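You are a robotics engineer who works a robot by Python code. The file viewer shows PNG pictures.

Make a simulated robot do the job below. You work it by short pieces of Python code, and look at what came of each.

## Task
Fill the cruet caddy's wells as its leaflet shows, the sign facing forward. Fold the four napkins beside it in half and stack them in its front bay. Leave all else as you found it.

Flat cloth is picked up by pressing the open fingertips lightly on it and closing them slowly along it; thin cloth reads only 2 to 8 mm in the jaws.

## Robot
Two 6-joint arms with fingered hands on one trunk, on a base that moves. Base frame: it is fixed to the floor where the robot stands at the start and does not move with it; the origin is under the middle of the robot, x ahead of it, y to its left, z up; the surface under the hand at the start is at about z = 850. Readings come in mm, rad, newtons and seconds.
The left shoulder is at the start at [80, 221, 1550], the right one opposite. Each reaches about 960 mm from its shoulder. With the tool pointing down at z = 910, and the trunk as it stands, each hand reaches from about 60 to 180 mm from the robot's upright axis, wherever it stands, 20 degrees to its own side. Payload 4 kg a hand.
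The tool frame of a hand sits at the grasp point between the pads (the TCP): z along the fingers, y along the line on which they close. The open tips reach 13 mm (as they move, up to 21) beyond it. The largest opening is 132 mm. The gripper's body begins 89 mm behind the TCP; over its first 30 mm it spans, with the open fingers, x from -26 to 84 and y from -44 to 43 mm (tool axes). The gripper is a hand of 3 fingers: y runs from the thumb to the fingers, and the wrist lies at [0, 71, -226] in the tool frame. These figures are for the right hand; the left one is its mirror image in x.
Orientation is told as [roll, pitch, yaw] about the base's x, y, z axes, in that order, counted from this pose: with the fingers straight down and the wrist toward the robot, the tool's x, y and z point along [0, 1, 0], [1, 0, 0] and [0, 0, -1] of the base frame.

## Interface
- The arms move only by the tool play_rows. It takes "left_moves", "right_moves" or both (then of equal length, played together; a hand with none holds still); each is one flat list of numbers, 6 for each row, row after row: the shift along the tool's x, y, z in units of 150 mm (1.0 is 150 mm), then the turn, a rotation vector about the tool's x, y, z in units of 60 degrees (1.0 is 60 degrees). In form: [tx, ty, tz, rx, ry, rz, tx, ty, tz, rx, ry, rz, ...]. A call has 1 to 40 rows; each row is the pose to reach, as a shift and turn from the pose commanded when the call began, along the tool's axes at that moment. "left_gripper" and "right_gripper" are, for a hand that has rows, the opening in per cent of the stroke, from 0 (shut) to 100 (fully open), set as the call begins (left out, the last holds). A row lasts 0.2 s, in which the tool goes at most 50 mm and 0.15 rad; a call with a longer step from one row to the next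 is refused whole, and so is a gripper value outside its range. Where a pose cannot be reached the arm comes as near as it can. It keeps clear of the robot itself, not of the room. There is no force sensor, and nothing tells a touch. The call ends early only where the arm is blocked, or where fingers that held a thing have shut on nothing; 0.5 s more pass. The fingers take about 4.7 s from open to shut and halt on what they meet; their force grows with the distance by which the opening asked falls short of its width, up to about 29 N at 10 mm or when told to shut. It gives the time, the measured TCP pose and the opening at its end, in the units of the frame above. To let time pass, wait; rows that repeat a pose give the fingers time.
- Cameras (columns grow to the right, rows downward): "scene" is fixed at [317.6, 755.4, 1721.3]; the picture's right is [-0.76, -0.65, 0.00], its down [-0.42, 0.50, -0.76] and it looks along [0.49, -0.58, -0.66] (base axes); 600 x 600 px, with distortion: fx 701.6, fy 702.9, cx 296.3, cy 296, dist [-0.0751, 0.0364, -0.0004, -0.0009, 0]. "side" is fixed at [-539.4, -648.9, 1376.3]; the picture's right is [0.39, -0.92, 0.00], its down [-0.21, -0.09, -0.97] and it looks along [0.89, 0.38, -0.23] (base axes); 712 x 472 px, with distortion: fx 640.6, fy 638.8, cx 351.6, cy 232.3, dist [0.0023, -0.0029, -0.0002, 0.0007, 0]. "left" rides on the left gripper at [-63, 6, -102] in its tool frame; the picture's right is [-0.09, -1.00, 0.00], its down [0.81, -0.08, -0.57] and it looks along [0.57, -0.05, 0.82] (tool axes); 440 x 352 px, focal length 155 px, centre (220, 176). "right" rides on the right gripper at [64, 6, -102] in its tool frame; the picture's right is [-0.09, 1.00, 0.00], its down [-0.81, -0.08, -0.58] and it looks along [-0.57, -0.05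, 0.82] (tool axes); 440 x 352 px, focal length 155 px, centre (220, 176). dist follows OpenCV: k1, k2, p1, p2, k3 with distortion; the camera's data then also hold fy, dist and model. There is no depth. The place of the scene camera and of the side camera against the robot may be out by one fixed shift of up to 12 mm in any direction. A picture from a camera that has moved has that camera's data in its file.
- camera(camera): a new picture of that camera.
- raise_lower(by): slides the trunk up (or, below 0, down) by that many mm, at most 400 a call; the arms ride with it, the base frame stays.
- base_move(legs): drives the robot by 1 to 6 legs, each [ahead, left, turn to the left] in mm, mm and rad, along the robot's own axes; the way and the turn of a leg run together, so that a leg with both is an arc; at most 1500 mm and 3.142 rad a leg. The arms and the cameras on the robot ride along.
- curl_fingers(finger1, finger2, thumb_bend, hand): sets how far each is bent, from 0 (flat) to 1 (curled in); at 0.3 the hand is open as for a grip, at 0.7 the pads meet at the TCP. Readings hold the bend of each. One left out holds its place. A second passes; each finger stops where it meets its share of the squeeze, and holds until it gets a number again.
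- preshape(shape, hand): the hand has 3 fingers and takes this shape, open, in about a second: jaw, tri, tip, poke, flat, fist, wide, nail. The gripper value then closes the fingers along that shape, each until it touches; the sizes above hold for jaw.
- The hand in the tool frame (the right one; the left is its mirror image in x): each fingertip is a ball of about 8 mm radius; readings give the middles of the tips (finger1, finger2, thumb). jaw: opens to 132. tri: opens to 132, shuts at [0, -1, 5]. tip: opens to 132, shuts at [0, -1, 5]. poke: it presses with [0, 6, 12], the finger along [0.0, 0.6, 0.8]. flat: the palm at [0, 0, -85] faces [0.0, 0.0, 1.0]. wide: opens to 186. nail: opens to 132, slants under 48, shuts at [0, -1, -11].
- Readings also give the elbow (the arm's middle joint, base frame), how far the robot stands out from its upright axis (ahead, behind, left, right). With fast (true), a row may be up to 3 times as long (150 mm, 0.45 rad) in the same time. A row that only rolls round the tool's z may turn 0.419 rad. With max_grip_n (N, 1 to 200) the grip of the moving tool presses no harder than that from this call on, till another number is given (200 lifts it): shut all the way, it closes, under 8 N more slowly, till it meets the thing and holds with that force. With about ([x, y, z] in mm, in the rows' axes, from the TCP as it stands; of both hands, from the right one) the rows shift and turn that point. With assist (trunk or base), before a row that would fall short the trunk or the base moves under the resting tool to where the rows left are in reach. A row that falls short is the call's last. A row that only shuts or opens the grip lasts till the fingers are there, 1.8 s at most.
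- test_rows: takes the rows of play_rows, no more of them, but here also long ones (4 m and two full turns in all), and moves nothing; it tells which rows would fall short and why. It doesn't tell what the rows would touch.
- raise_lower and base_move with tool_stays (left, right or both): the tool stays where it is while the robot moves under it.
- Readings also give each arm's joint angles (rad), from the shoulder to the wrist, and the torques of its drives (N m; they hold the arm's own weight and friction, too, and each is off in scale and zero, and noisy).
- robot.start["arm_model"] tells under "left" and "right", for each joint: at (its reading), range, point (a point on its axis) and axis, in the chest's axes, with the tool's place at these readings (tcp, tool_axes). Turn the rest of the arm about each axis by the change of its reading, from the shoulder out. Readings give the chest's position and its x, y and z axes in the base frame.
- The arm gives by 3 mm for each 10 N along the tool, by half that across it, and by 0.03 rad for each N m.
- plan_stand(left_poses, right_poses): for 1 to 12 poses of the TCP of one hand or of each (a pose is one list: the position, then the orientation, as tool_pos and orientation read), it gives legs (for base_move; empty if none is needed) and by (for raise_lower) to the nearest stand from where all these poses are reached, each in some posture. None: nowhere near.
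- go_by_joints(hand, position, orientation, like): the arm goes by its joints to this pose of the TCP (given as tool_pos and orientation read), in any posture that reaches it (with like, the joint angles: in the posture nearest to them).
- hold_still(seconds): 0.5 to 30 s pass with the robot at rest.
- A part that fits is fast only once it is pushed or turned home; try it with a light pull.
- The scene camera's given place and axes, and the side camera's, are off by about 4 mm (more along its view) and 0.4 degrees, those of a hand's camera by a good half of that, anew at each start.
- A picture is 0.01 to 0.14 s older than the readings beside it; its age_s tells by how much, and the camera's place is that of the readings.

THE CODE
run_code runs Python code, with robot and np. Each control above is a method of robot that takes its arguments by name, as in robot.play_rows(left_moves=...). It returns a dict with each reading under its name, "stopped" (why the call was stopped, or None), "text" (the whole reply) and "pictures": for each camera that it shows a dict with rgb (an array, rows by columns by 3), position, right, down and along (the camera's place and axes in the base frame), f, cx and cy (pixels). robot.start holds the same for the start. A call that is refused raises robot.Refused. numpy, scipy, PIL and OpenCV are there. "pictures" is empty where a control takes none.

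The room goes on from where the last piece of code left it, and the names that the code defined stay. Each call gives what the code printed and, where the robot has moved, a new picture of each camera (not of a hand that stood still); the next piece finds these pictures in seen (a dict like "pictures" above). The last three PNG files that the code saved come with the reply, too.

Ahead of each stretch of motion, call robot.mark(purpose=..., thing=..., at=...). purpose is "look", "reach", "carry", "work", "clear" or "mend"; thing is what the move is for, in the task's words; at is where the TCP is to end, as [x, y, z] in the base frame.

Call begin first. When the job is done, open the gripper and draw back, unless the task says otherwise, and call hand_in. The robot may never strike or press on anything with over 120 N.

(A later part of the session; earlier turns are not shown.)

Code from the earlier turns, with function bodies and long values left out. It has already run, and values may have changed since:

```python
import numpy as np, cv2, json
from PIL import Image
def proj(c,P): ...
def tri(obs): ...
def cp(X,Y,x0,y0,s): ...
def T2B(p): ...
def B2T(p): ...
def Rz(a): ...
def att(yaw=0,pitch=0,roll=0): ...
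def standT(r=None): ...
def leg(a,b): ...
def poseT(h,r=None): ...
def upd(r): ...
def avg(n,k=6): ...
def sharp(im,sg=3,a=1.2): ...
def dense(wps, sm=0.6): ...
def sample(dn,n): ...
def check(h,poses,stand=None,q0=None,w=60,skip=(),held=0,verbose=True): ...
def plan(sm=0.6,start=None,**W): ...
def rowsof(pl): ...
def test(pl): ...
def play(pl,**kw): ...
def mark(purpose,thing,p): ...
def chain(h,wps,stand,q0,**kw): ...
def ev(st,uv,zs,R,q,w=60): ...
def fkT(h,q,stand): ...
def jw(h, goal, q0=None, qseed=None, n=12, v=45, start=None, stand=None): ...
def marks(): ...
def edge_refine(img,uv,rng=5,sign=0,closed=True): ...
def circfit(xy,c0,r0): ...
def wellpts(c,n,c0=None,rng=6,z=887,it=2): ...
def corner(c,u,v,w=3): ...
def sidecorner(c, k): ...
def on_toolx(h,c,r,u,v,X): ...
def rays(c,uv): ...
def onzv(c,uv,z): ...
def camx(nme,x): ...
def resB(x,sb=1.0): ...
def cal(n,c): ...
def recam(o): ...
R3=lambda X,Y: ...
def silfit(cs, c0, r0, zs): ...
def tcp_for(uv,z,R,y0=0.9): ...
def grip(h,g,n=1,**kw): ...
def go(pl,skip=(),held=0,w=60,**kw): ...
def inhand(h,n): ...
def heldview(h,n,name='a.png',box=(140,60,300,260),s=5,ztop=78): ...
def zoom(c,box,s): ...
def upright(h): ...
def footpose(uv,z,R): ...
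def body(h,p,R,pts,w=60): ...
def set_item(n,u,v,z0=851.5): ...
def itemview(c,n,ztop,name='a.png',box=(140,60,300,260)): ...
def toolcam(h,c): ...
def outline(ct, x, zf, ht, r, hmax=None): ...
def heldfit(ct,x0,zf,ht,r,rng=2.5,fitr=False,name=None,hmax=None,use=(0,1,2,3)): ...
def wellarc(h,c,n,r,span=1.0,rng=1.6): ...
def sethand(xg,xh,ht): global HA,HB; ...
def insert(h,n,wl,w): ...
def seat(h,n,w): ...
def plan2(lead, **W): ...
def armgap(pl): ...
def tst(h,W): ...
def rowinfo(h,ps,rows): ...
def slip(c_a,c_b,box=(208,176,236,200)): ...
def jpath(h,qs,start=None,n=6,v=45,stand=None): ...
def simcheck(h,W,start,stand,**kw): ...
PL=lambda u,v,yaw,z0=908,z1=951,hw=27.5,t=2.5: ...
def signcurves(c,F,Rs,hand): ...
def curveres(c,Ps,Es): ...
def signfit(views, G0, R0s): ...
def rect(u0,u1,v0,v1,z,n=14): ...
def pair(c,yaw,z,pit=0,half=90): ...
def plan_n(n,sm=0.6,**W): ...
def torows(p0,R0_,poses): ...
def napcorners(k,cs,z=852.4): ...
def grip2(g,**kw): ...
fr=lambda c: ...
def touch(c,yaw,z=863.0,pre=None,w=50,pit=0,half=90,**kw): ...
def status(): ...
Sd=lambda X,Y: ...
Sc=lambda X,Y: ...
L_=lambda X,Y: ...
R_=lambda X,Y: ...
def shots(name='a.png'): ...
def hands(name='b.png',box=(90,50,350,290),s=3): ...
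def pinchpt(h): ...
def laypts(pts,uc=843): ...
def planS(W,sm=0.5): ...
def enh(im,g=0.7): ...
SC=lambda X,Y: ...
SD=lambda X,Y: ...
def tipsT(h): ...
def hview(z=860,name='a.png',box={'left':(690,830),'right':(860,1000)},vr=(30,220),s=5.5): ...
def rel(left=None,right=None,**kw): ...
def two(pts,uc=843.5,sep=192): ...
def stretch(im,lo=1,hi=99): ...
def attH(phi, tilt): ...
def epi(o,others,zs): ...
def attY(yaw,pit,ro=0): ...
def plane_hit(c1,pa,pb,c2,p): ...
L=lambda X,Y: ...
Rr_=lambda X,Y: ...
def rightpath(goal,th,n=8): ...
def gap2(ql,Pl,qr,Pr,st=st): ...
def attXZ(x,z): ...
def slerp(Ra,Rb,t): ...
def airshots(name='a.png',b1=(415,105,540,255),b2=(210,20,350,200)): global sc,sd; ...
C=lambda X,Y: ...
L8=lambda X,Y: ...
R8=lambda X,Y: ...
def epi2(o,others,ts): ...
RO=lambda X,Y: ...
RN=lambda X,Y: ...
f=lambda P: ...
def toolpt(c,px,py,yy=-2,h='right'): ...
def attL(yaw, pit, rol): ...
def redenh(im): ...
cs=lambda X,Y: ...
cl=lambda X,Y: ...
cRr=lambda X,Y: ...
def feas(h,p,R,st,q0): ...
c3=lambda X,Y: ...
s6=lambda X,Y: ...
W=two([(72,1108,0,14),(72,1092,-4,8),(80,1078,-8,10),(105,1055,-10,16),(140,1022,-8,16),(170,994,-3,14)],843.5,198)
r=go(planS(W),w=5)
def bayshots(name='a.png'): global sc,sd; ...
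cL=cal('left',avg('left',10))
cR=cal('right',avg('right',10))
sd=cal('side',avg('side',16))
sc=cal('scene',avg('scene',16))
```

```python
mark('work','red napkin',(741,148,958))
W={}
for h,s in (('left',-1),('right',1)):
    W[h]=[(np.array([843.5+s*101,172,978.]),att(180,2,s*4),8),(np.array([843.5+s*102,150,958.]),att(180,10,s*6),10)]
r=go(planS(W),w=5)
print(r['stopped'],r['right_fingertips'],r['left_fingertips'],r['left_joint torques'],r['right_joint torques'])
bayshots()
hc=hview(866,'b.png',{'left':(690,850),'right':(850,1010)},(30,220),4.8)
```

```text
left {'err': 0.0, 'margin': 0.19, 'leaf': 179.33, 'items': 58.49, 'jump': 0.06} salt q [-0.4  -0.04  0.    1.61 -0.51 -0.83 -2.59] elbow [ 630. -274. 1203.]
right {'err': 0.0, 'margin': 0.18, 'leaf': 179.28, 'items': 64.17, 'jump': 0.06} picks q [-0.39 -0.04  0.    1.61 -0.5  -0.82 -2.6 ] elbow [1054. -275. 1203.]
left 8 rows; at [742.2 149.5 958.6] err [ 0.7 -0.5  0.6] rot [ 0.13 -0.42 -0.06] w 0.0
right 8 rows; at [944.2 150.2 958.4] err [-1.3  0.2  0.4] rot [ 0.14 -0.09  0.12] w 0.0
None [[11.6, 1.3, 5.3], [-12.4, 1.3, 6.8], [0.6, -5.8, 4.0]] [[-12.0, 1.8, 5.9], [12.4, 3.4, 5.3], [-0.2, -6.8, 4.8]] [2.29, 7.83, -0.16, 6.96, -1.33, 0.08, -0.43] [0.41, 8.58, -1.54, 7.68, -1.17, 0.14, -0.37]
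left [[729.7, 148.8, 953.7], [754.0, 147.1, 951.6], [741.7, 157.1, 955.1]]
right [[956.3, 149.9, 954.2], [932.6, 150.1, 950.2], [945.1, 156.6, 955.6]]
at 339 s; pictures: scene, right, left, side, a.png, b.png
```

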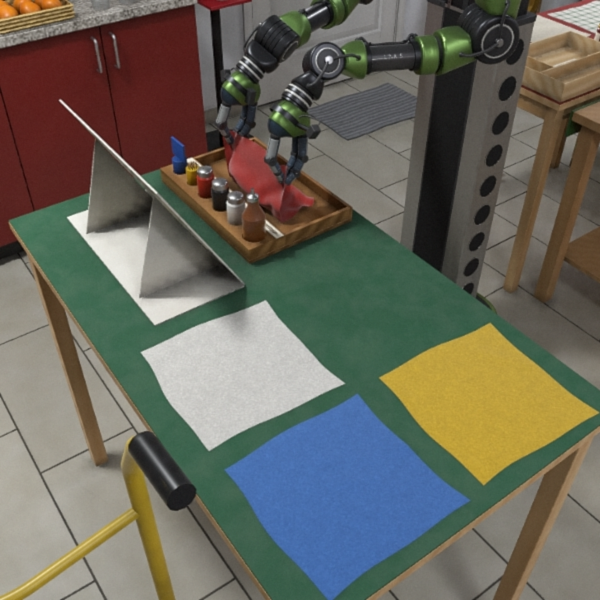

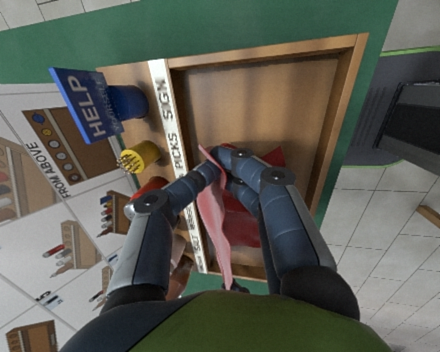

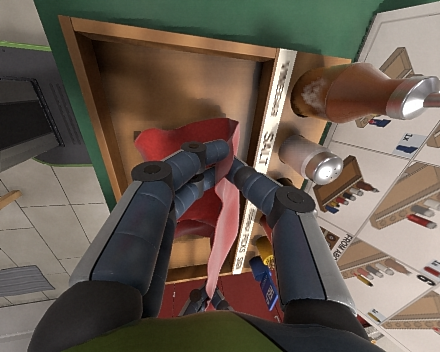

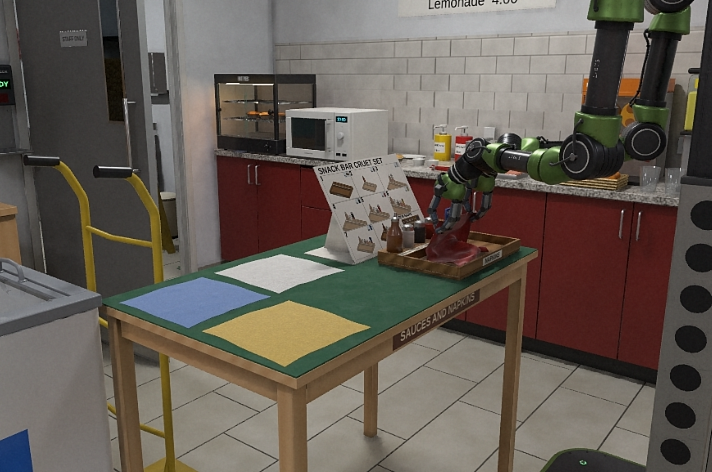

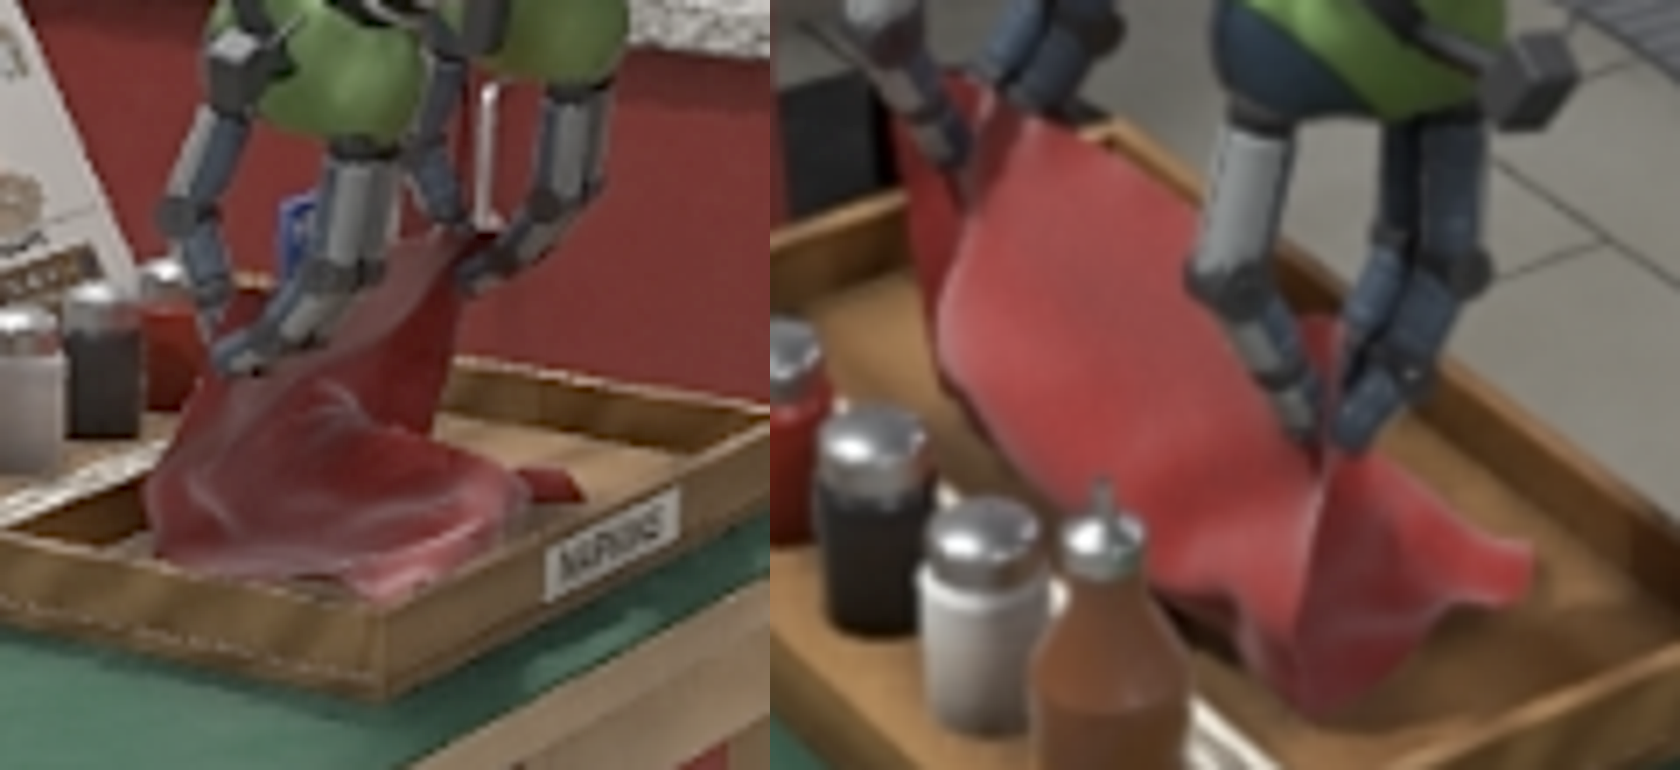

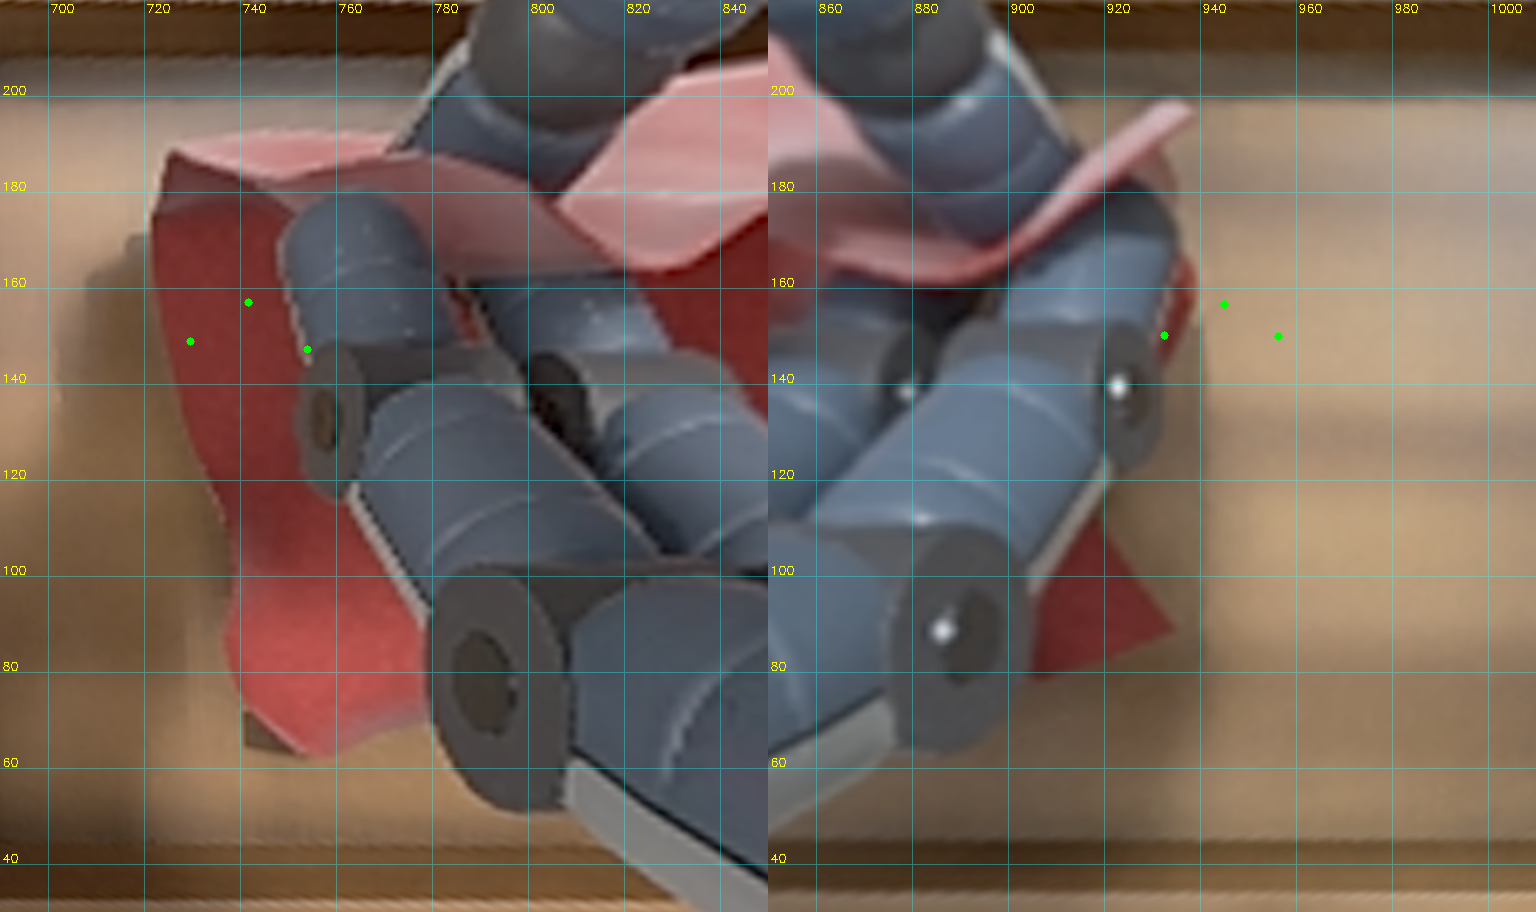

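```python
mark('mend','red napkin',(742,70,1125))
W={}
for h,s in (('left',-1),('right',1)):
    W[h]=[(np.array([843.5+s*101.5,140,1020.]),att(180,4,s*9),25),(np.array([843.5+s*101,85,1095.]),att(180,0,s*13),25),(np.array([843.5+s*101,70,1125.]),att(180,0,s*14),15)]
r=go(planS(W),w=5)
r=upd(robot.hold_still(seconds=0.6))
print(r['stopped'],r['right_fingertips'],r['left_fingertips'],r['left_joint torques'],r['right_joint torques'])
airshots('a.png',(405,125,540,275),(210,20,360,200)); hc=hands('b.png')
```

```text
left {'err': 0.05, 'margin': 0.17, 'leaf': 197.08, 'items': 73.79, 'jump': 0.12} salt q [-0.54 -0.02  0.    2.12 -0.51 -1.55 -2.83] elbow [ 636. -271. 1204.]
right {'err': 0.05, 'margin': 0.17, 'leaf': 196.46, 'items': 78.09, 'jump': 0.12} picks q [-0.53 -0.03  0.    2.12 -0.5  -1.55 -2.84] elbow [1049. -272. 1204.]
left 10 rows; at [ 744.    71.1 1124.6] err [ 1.5  1.1 -0.4] rot [ 0.11 -0.02  0.1 ] w 0.0
right 10 rows; at [ 944.3   70.  1125.2] err [-0.2  0.   0.2] rot [ 0.23  0.08 -0.24] w 0.0
None [[11.6, 1.3, 5.3], [-12.4, 1.3, 6.8], [0.6, -5.8, 4.0]] [[-12.0, 1.8, 5.9], [12.4, 3.4, 5.3], [-0.2, -6.8, 4.8]] [2.1, 8.04, -0.13, 6.0, -1.26, 0.08, -0.45] [0.44, 8.71, -1.05, 7.48, -1.21, 0.17, -0.41]
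at 343 s; pictures: scene, right, left, side, a.png, b.png
```

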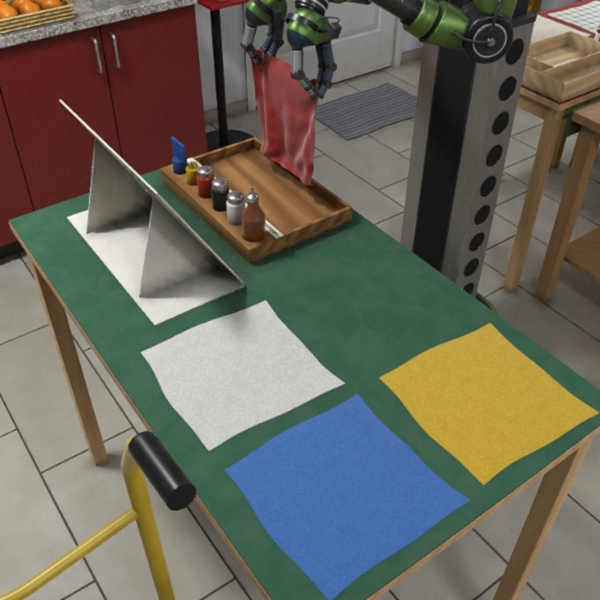

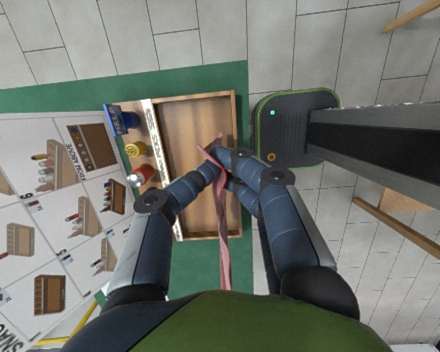

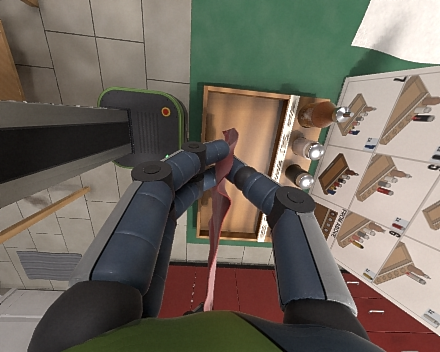

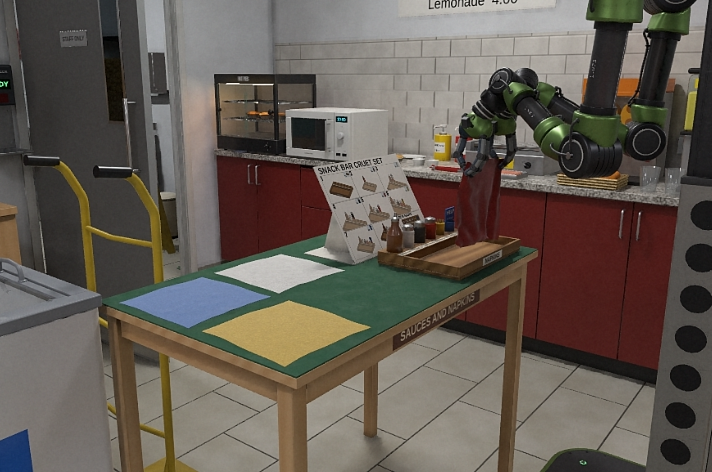

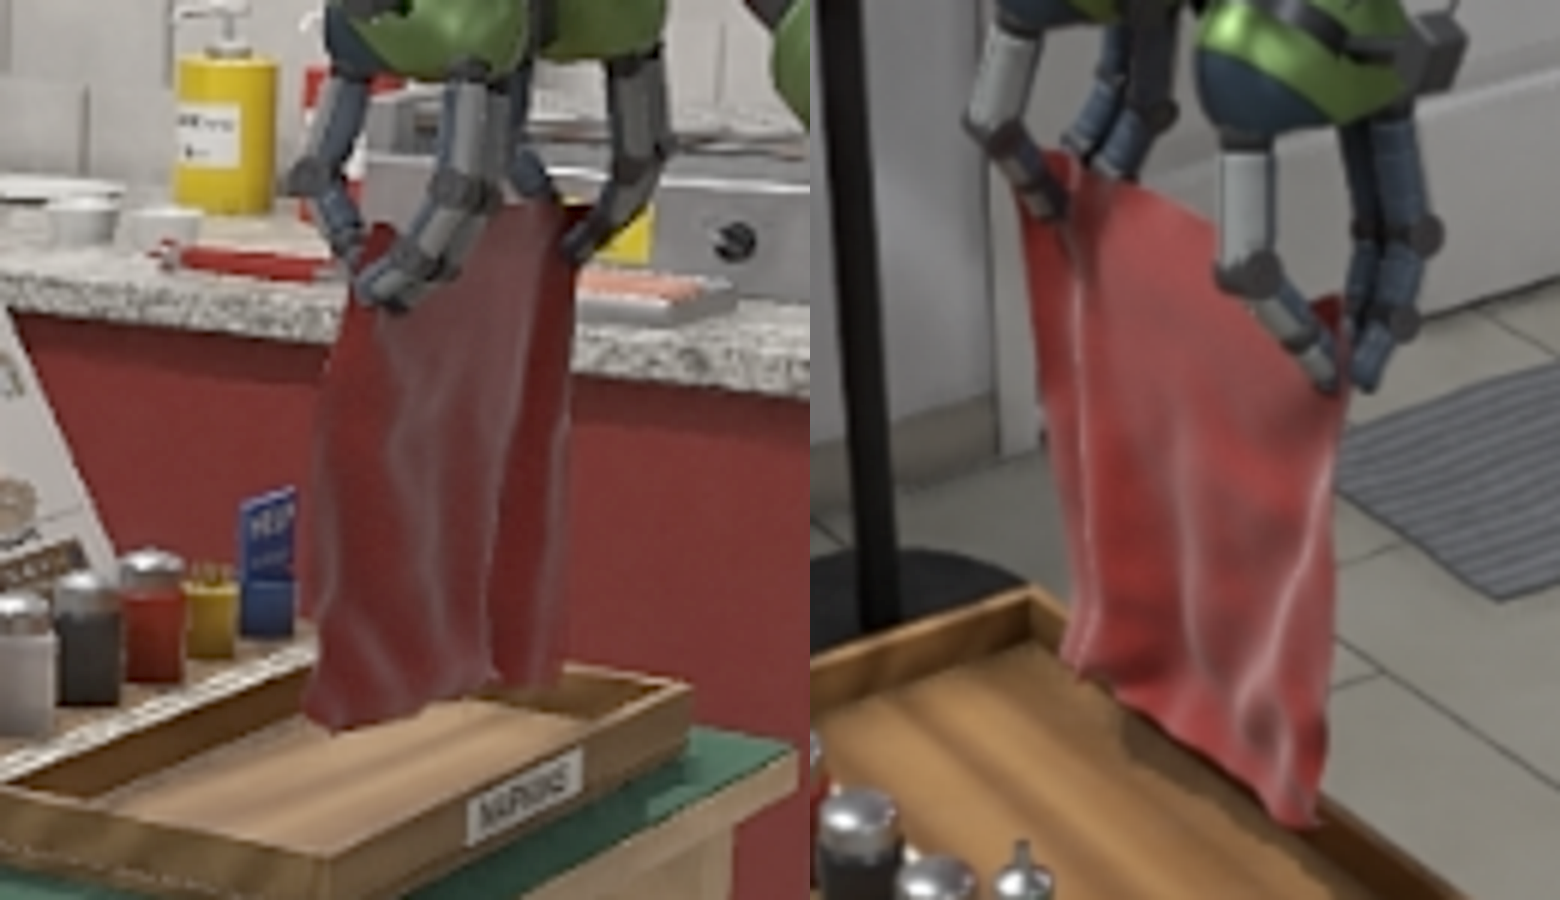

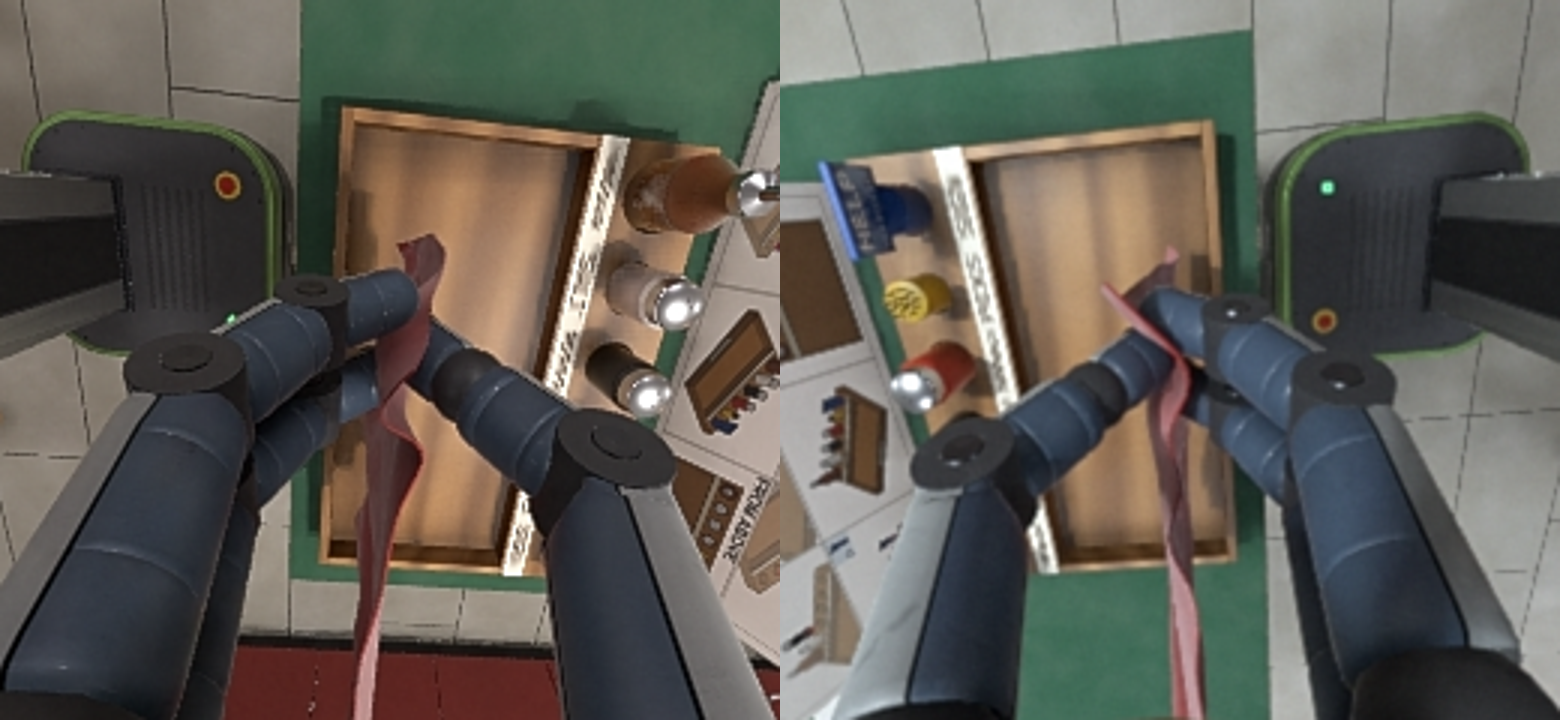

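```python
s6=lambda X,Y:cp(X,Y,405,125,6); sc5=lambda X,Y:cp(X-810,Y,210,20,5)
for nm,obs in [('Qa',[(hc[0],*c3(432,235)),(sc,*sc5(1315,828))]),('Qb',[(hc[0],*c3(432,235)),(sd,*s6(335,730))]),('Qtip',[(hc[0],*c3(398,243)),(sd,*s6(372,722))]),('S',[(hc[1],*c3(393,248)),(sd,*s6(555,685))])]:
    X,e=tri(obs); print(nm,B2T(X).round(1),e)
# front-on view: project onto the plane v=72
def frontview(c,v,ur,zr,s):
    U,Z=np.meshgrid(np.arange(ur[0],ur[1],1/s),np.arange(zr[1],zr[0],-1/s))
    P=T2B(np.stack([U.ravel(),np.full(U.size,v),Z.ravel()],1)); uv=proj(c,P).astype(np.float32)
    im=cv2.remap(np.ascontiguousarray(c['rgb']),uv[:,0].reshape(U.shape),uv[:,1].reshape(U.shape),cv2.INTER_CUBIC)
    im=np.ascontiguousarray(enh(im,0.8))
    for u in range(int(ur[0]//20+1)*20,ur[1],20): cv2.line(im,(int((u-ur[0])*s),0),(int((u-ur[0])*s),8),(255,255,0),1); cv2.putText(im,str(u),(int((u-ur[0])*s)-12,20),0,0.35,(255,255,0))
    for z in range(int(zr[0]//20+1)*20,zr[1],20): cv2.putText(im,str(z),(0,int((zr[1]-z)*s)+4),0,0.35,(255,255,0))
    return im
Image.fromarray(np.hstack([frontview(c,72,(690,1000),(870,1170),2.5) for c in (sd,sc)])).save('a.png')
```

```text
Qa [724.2  97.8 927.5] [3.3, 3.3]
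Qb [731.8  90.7 920.4] [11.5, 11.5]
Qtip [737.2  71.8 925.1] [8.3, 8.3]
S [952.6  72.6 897.9] [1.2, 1.2]
at 343 s; pictures: a.png
```

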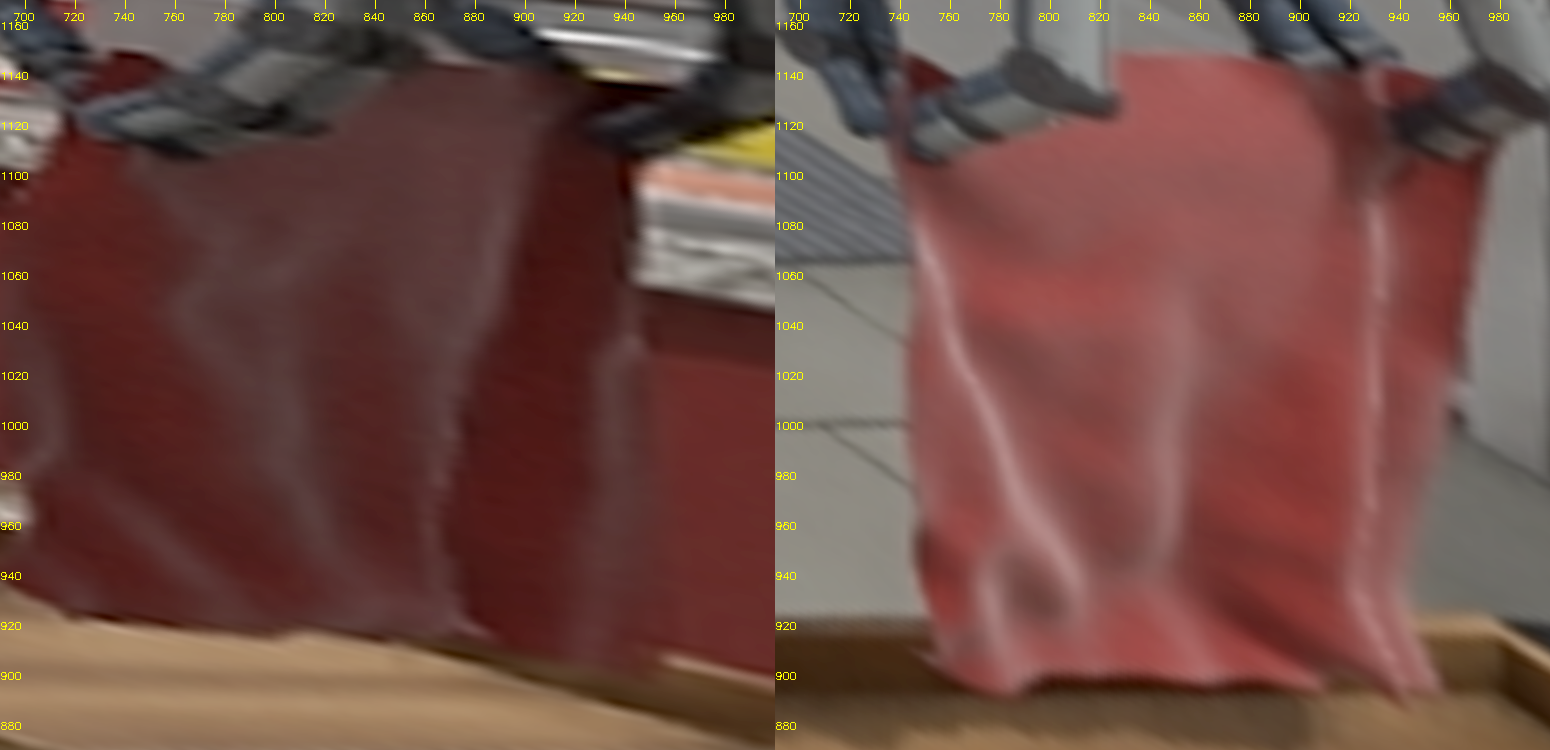

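```python
def two2(pts,uc=843.5):
    W={'left':[],'right':[]}
    for pv,pz,pit,rol,half,sp in pts:
        for h,s in (('left',-1),('right',1)): W[h].append((np.array([uc+s*half,pv,pz],float),att(180,pit,s*rol),sp))
    return W
mark('carry','red napkin',(742,172,988))
W=two2([(60,1102,0,14,101,12),(62,1088,-4,14,101,8),(76,1074,-8,14,101,10),(104,1050,-10,14,101,16),(140,1018,-8,14,101,16),(172,988,-3,14,101,14)])
r=go(planS(W),w=5)
print(r['stopped'],r['right_fingertips'],r['left_fingertips'])
bayshots()
hc=hview(866,'b.png',{'left':(690,850),'right':(850,1010)},(30,220),4.8)
```

```text
left {'err': 0.0, 'margin': 0.18, 'leaf': 178.64, 'items': 61.82, 'jump': 0.06} salt q [-0.41  0.17  0.    1.49 -0.47 -1.16 -2.74] elbow [ 661. -203. 1217.]
right {'err': 0.05, 'margin': 0.18, 'leaf': 178.65, 'items': 66.74, 'jump': 0.06} sign q [-0.4   0.17  0.    1.49 -0.47 -1.15 -2.74] elbow [1023. -204. 1217.]
left 16 rows; at [742.6 171.2 988.1] err [ 0.1 -0.8  0.1] rot [-0.3  -0.04  0.24] w 0.0
right 16 rows; at [944.2 171.3 987.4] err [-0.3 -0.7 -0.6] rot [-0.41 -0.07  0.09] w 0.0
None [[11.6, 1.3, 5.3], [-12.4, 1.3, 6.8], [0.6, -5.8, 4.0]] [[-12.8, 2.7, 4.9], [12.4, 3.4, 5.3], [-0.2, -6.8, 4.8]]
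left [[729.1, 168.2, 986.6], [753.5, 167.5, 980.2], [741.2, 177.7, 983.1]]
right [[956.8, 169.7, 985.2], [933.9, 169.5, 977.9], [945.9, 176.8, 983.3]]
at 347 s; pictures: scene, right, left, side, a.png, b.png
```

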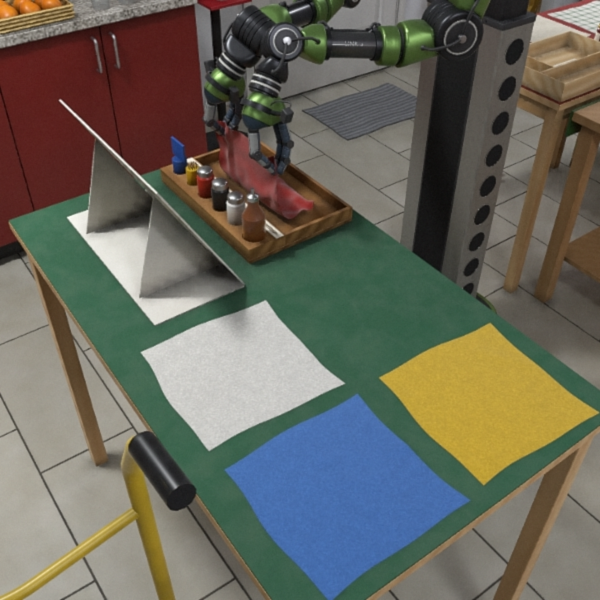

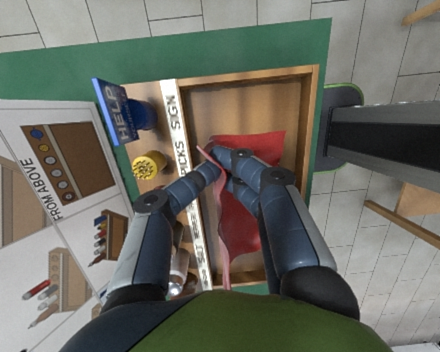

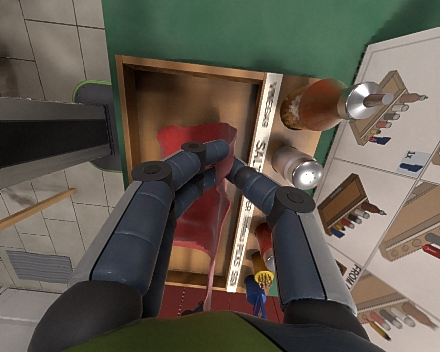

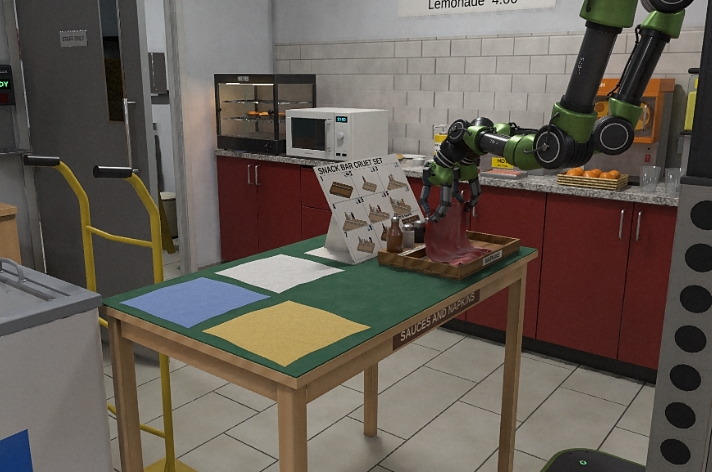

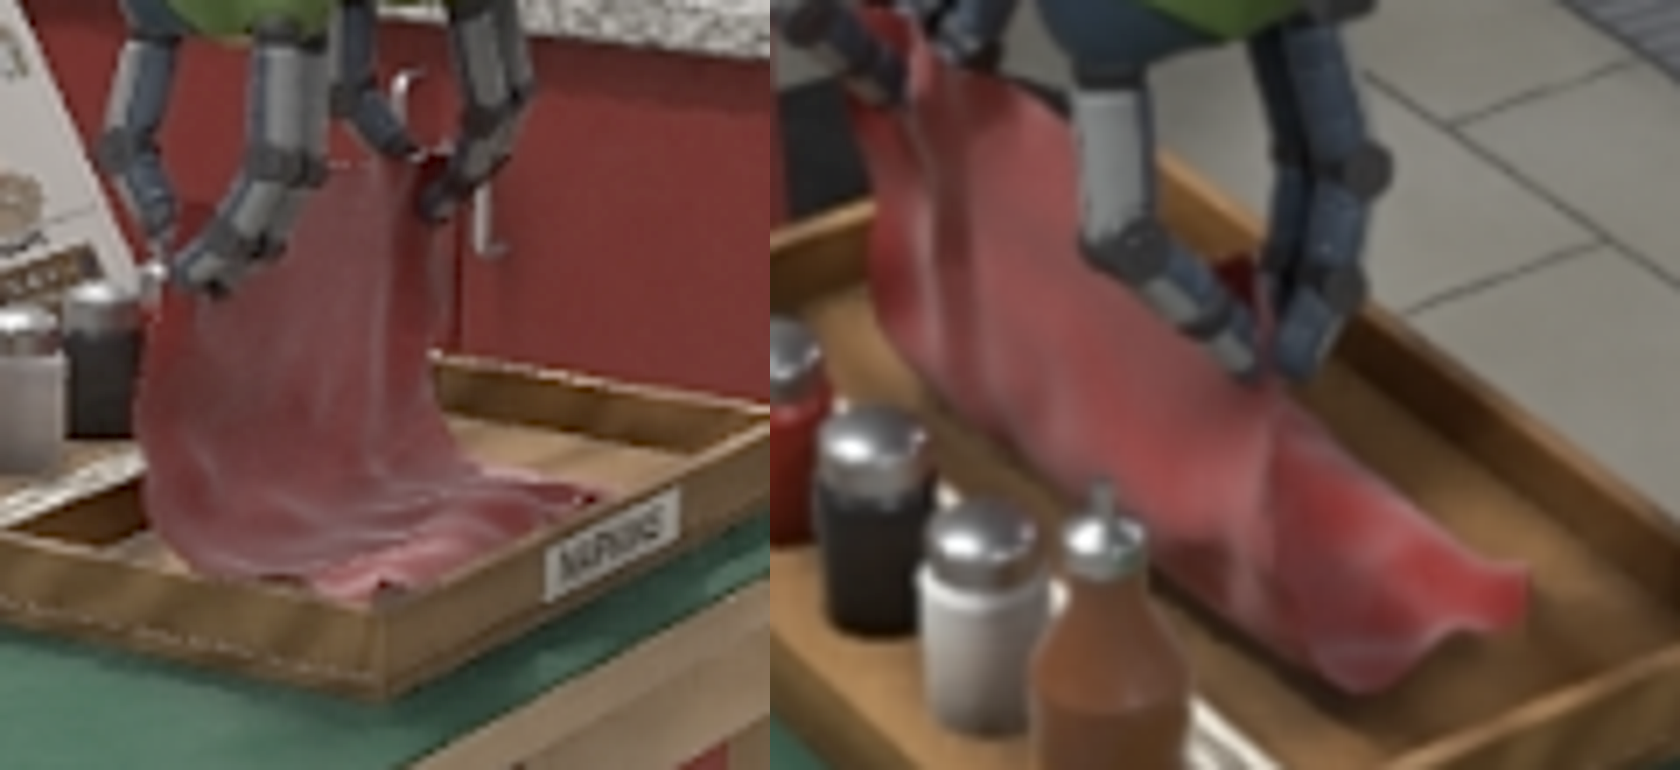

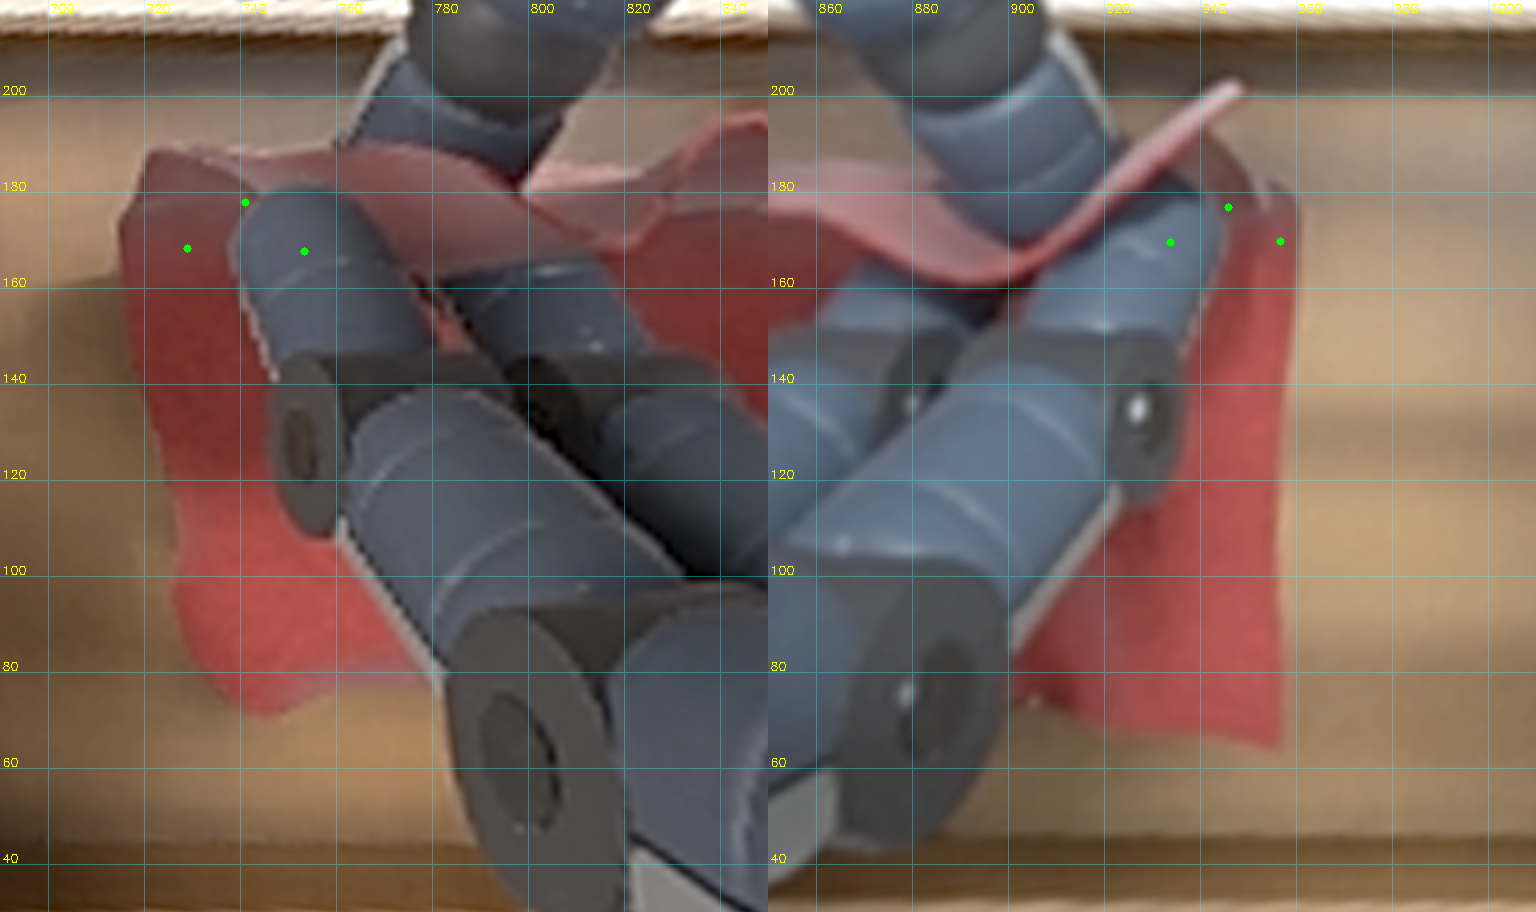

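```python
mark('work','red napkin',(740,93,897))
W=two2([(170,973,3,13,101,10),(150,955,10,11,101,14),(116,926,18,8,101,14),(91,897,22,6,101,9)],841.5)
W['left'][-1]=(W['left'][-1][0]+[0,4,0],)+W['left'][-1][1:]
r=go(planS(W),w=5)
print(r['stopped'],r['right_fingertips'],r['left_fingertips'])
bayshots()
hc=hview(870,'b.png',{'left':(690,850),'right':(850,1010)},(30,220),4.8)
```

```text
left {'err': 0.01, 'margin': 0.27, 'leaf': 178.6, 'items': 56.98, 'jump': 0.09} salt q [-0.52 -0.21  0.    1.52 -1.08 -0.58 -1.96] elbow [ 600. -333. 1205.]
right {'err': 0.01, 'margin': 0.26, 'leaf': 178.54, 'items': 62.27, 'jump': 0.09} picks q [-0.53 -0.22  0.    1.52 -1.09 -0.59 -1.95] elbow [1086. -335. 1205.]
left 14 rows; at [739.8  95.5 896.5] err [-0.7  0.5 -0.5] rot [ 0.03  0.38 -0.42] w 0.0
right 14 rows; at [942.5  92.3 897. ] err [0.  1.3 0. ] rot [ 0.25 -0.21  0.17] w 0.0
None [[11.6, 1.3, 5.3], [-12.4, 1.3, 6.8], [0.6, -5.8, 4.0]] [[-11.7, 2.2, 6.1], [12.4, 3.4, 5.3], [0.3, -5.9, 4.3]]
left [[727.4, 95.9, 891.4], [751.4, 94.3, 889.0], [739.9, 102.6, 894.7]]
right [[954.6, 93.1, 892.9], [930.9, 93.6, 888.9], [943.3, 99.2, 895.6]]
at 350 s; pictures: scene, right, left, side, a.png, b.png
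```

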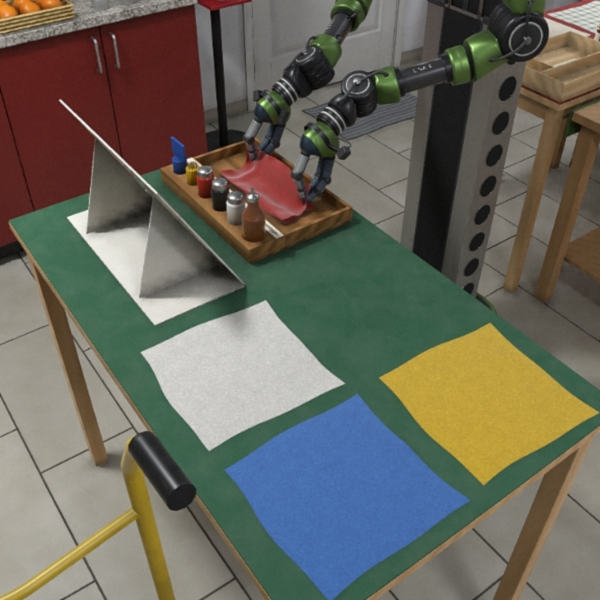

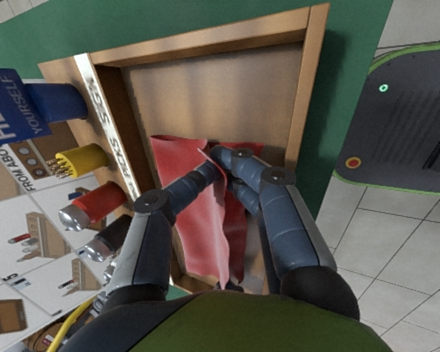

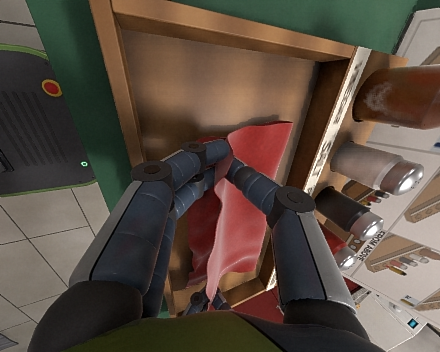

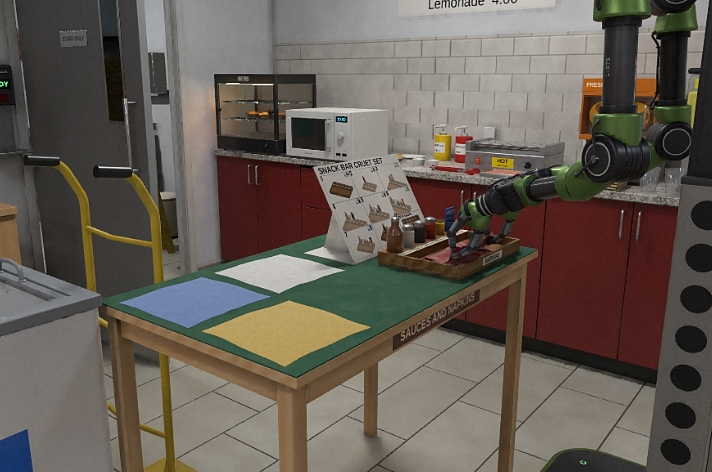

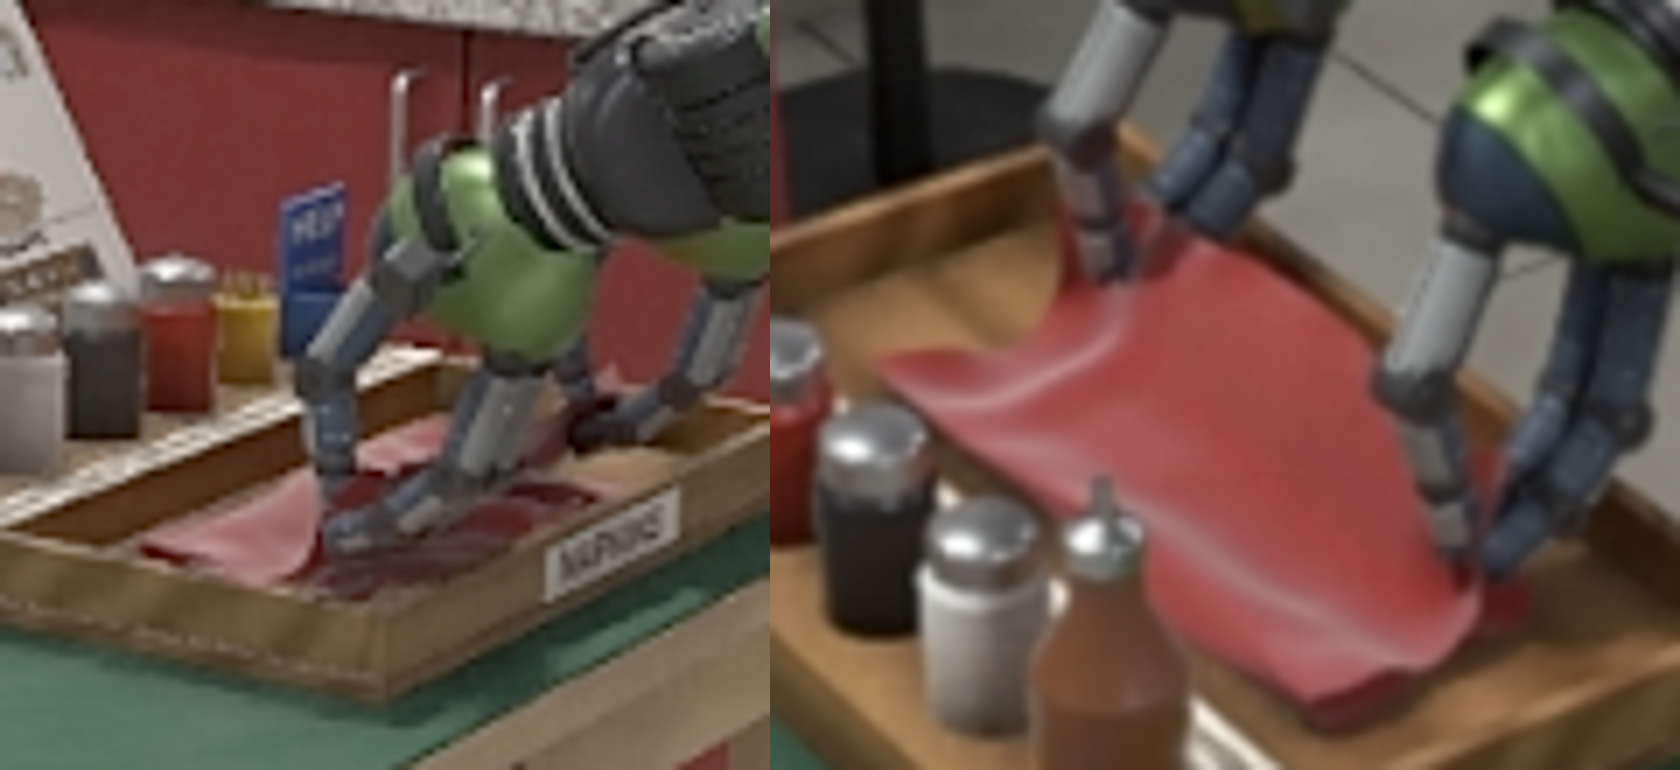

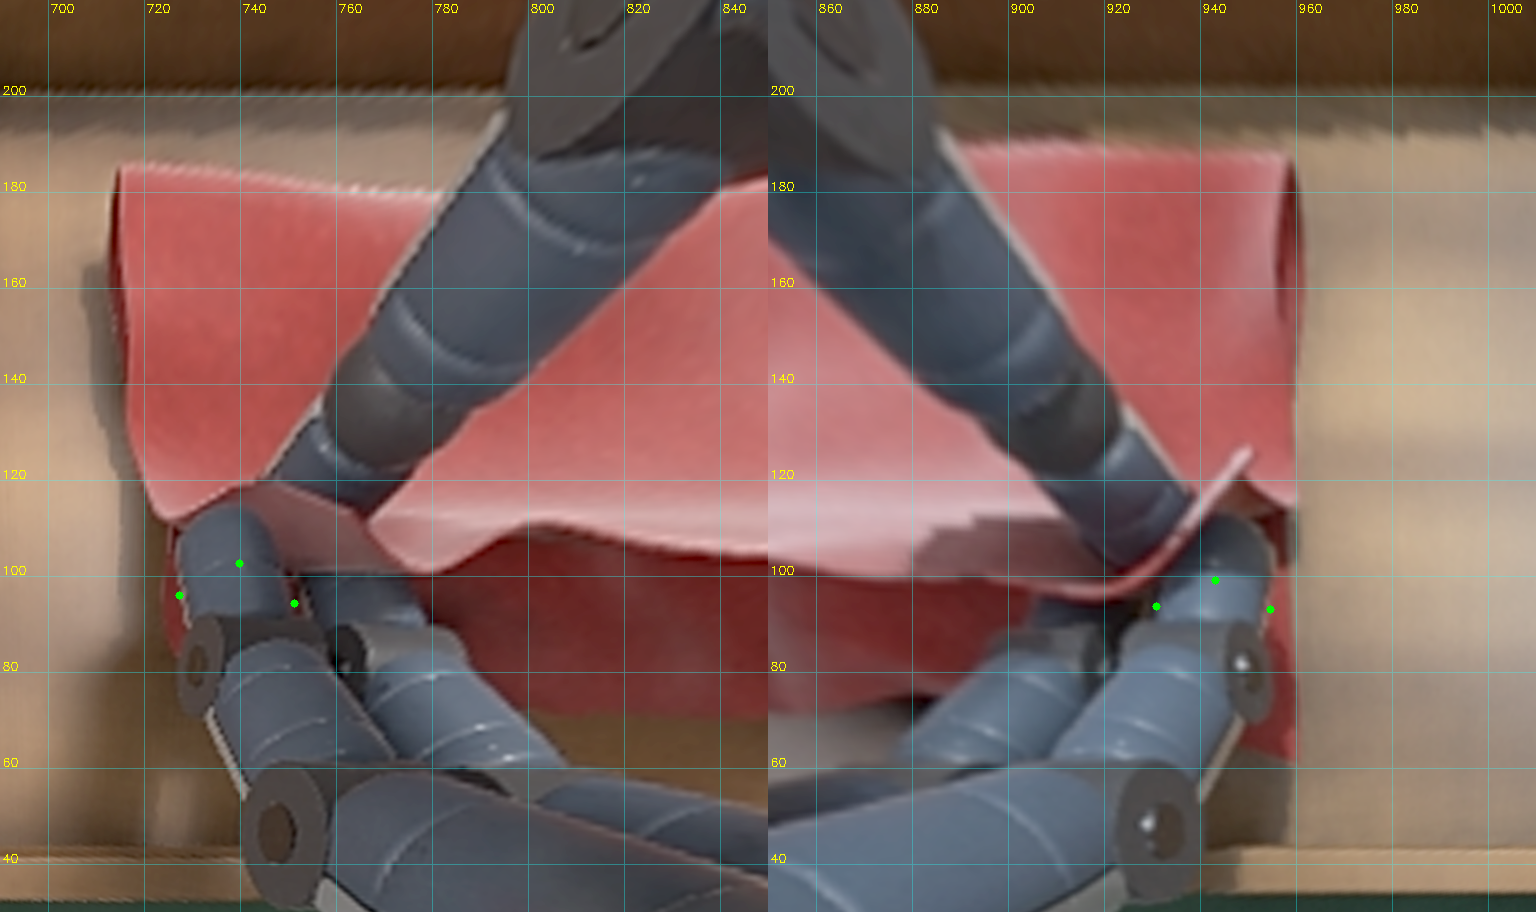

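```python
mark('clear','red napkin',(740,62,960))
pL,RL=poseT('left'); pR,RR=poseT('right')
ds=[(0,-3,0),(0,-5,0),(0,-6,1),(0,-12,8),(0,-22,22),(0,-32,42),(0,-36,64)]
r=rel(left=ds,right=ds,left_gripper=26,right_gripper=26)
bayshots()
hc=hview(868,'b.png',{'left':(690,850),'right':(850,1010)},(30,220),4.8)
```

```text
left [738.3  60.1 959.8] w 34.9 tips [[-12.7, 24.8, 5.3], [11.5, 24.4, 5.0], [0.3, -27.6, 3.1]] tq [ 1.2  3.7 -0.1  6.8 -0.5  0.5 -0.2]
right [944.   55.8 960.4] w 35.5 tips [[12.2, 26.0, 5.8], [-12.4, 25.6, 5.3], [0.6, -26.1, 3.8]] tq [-0.3  3.7 -2.   7.9 -0.4  0.2  0.1]
left [[724.0, 39.2, 947.2], [748.1, 39.3, 944.8], [739.5, 86.9, 967.1]]
right [[957.8, 33.9, 946.6], [933.3, 34.1, 944.6], [943.9, 81.4, 966.7]]
at 353 s; pictures: scene, right, left, side, a.png, b.png
```

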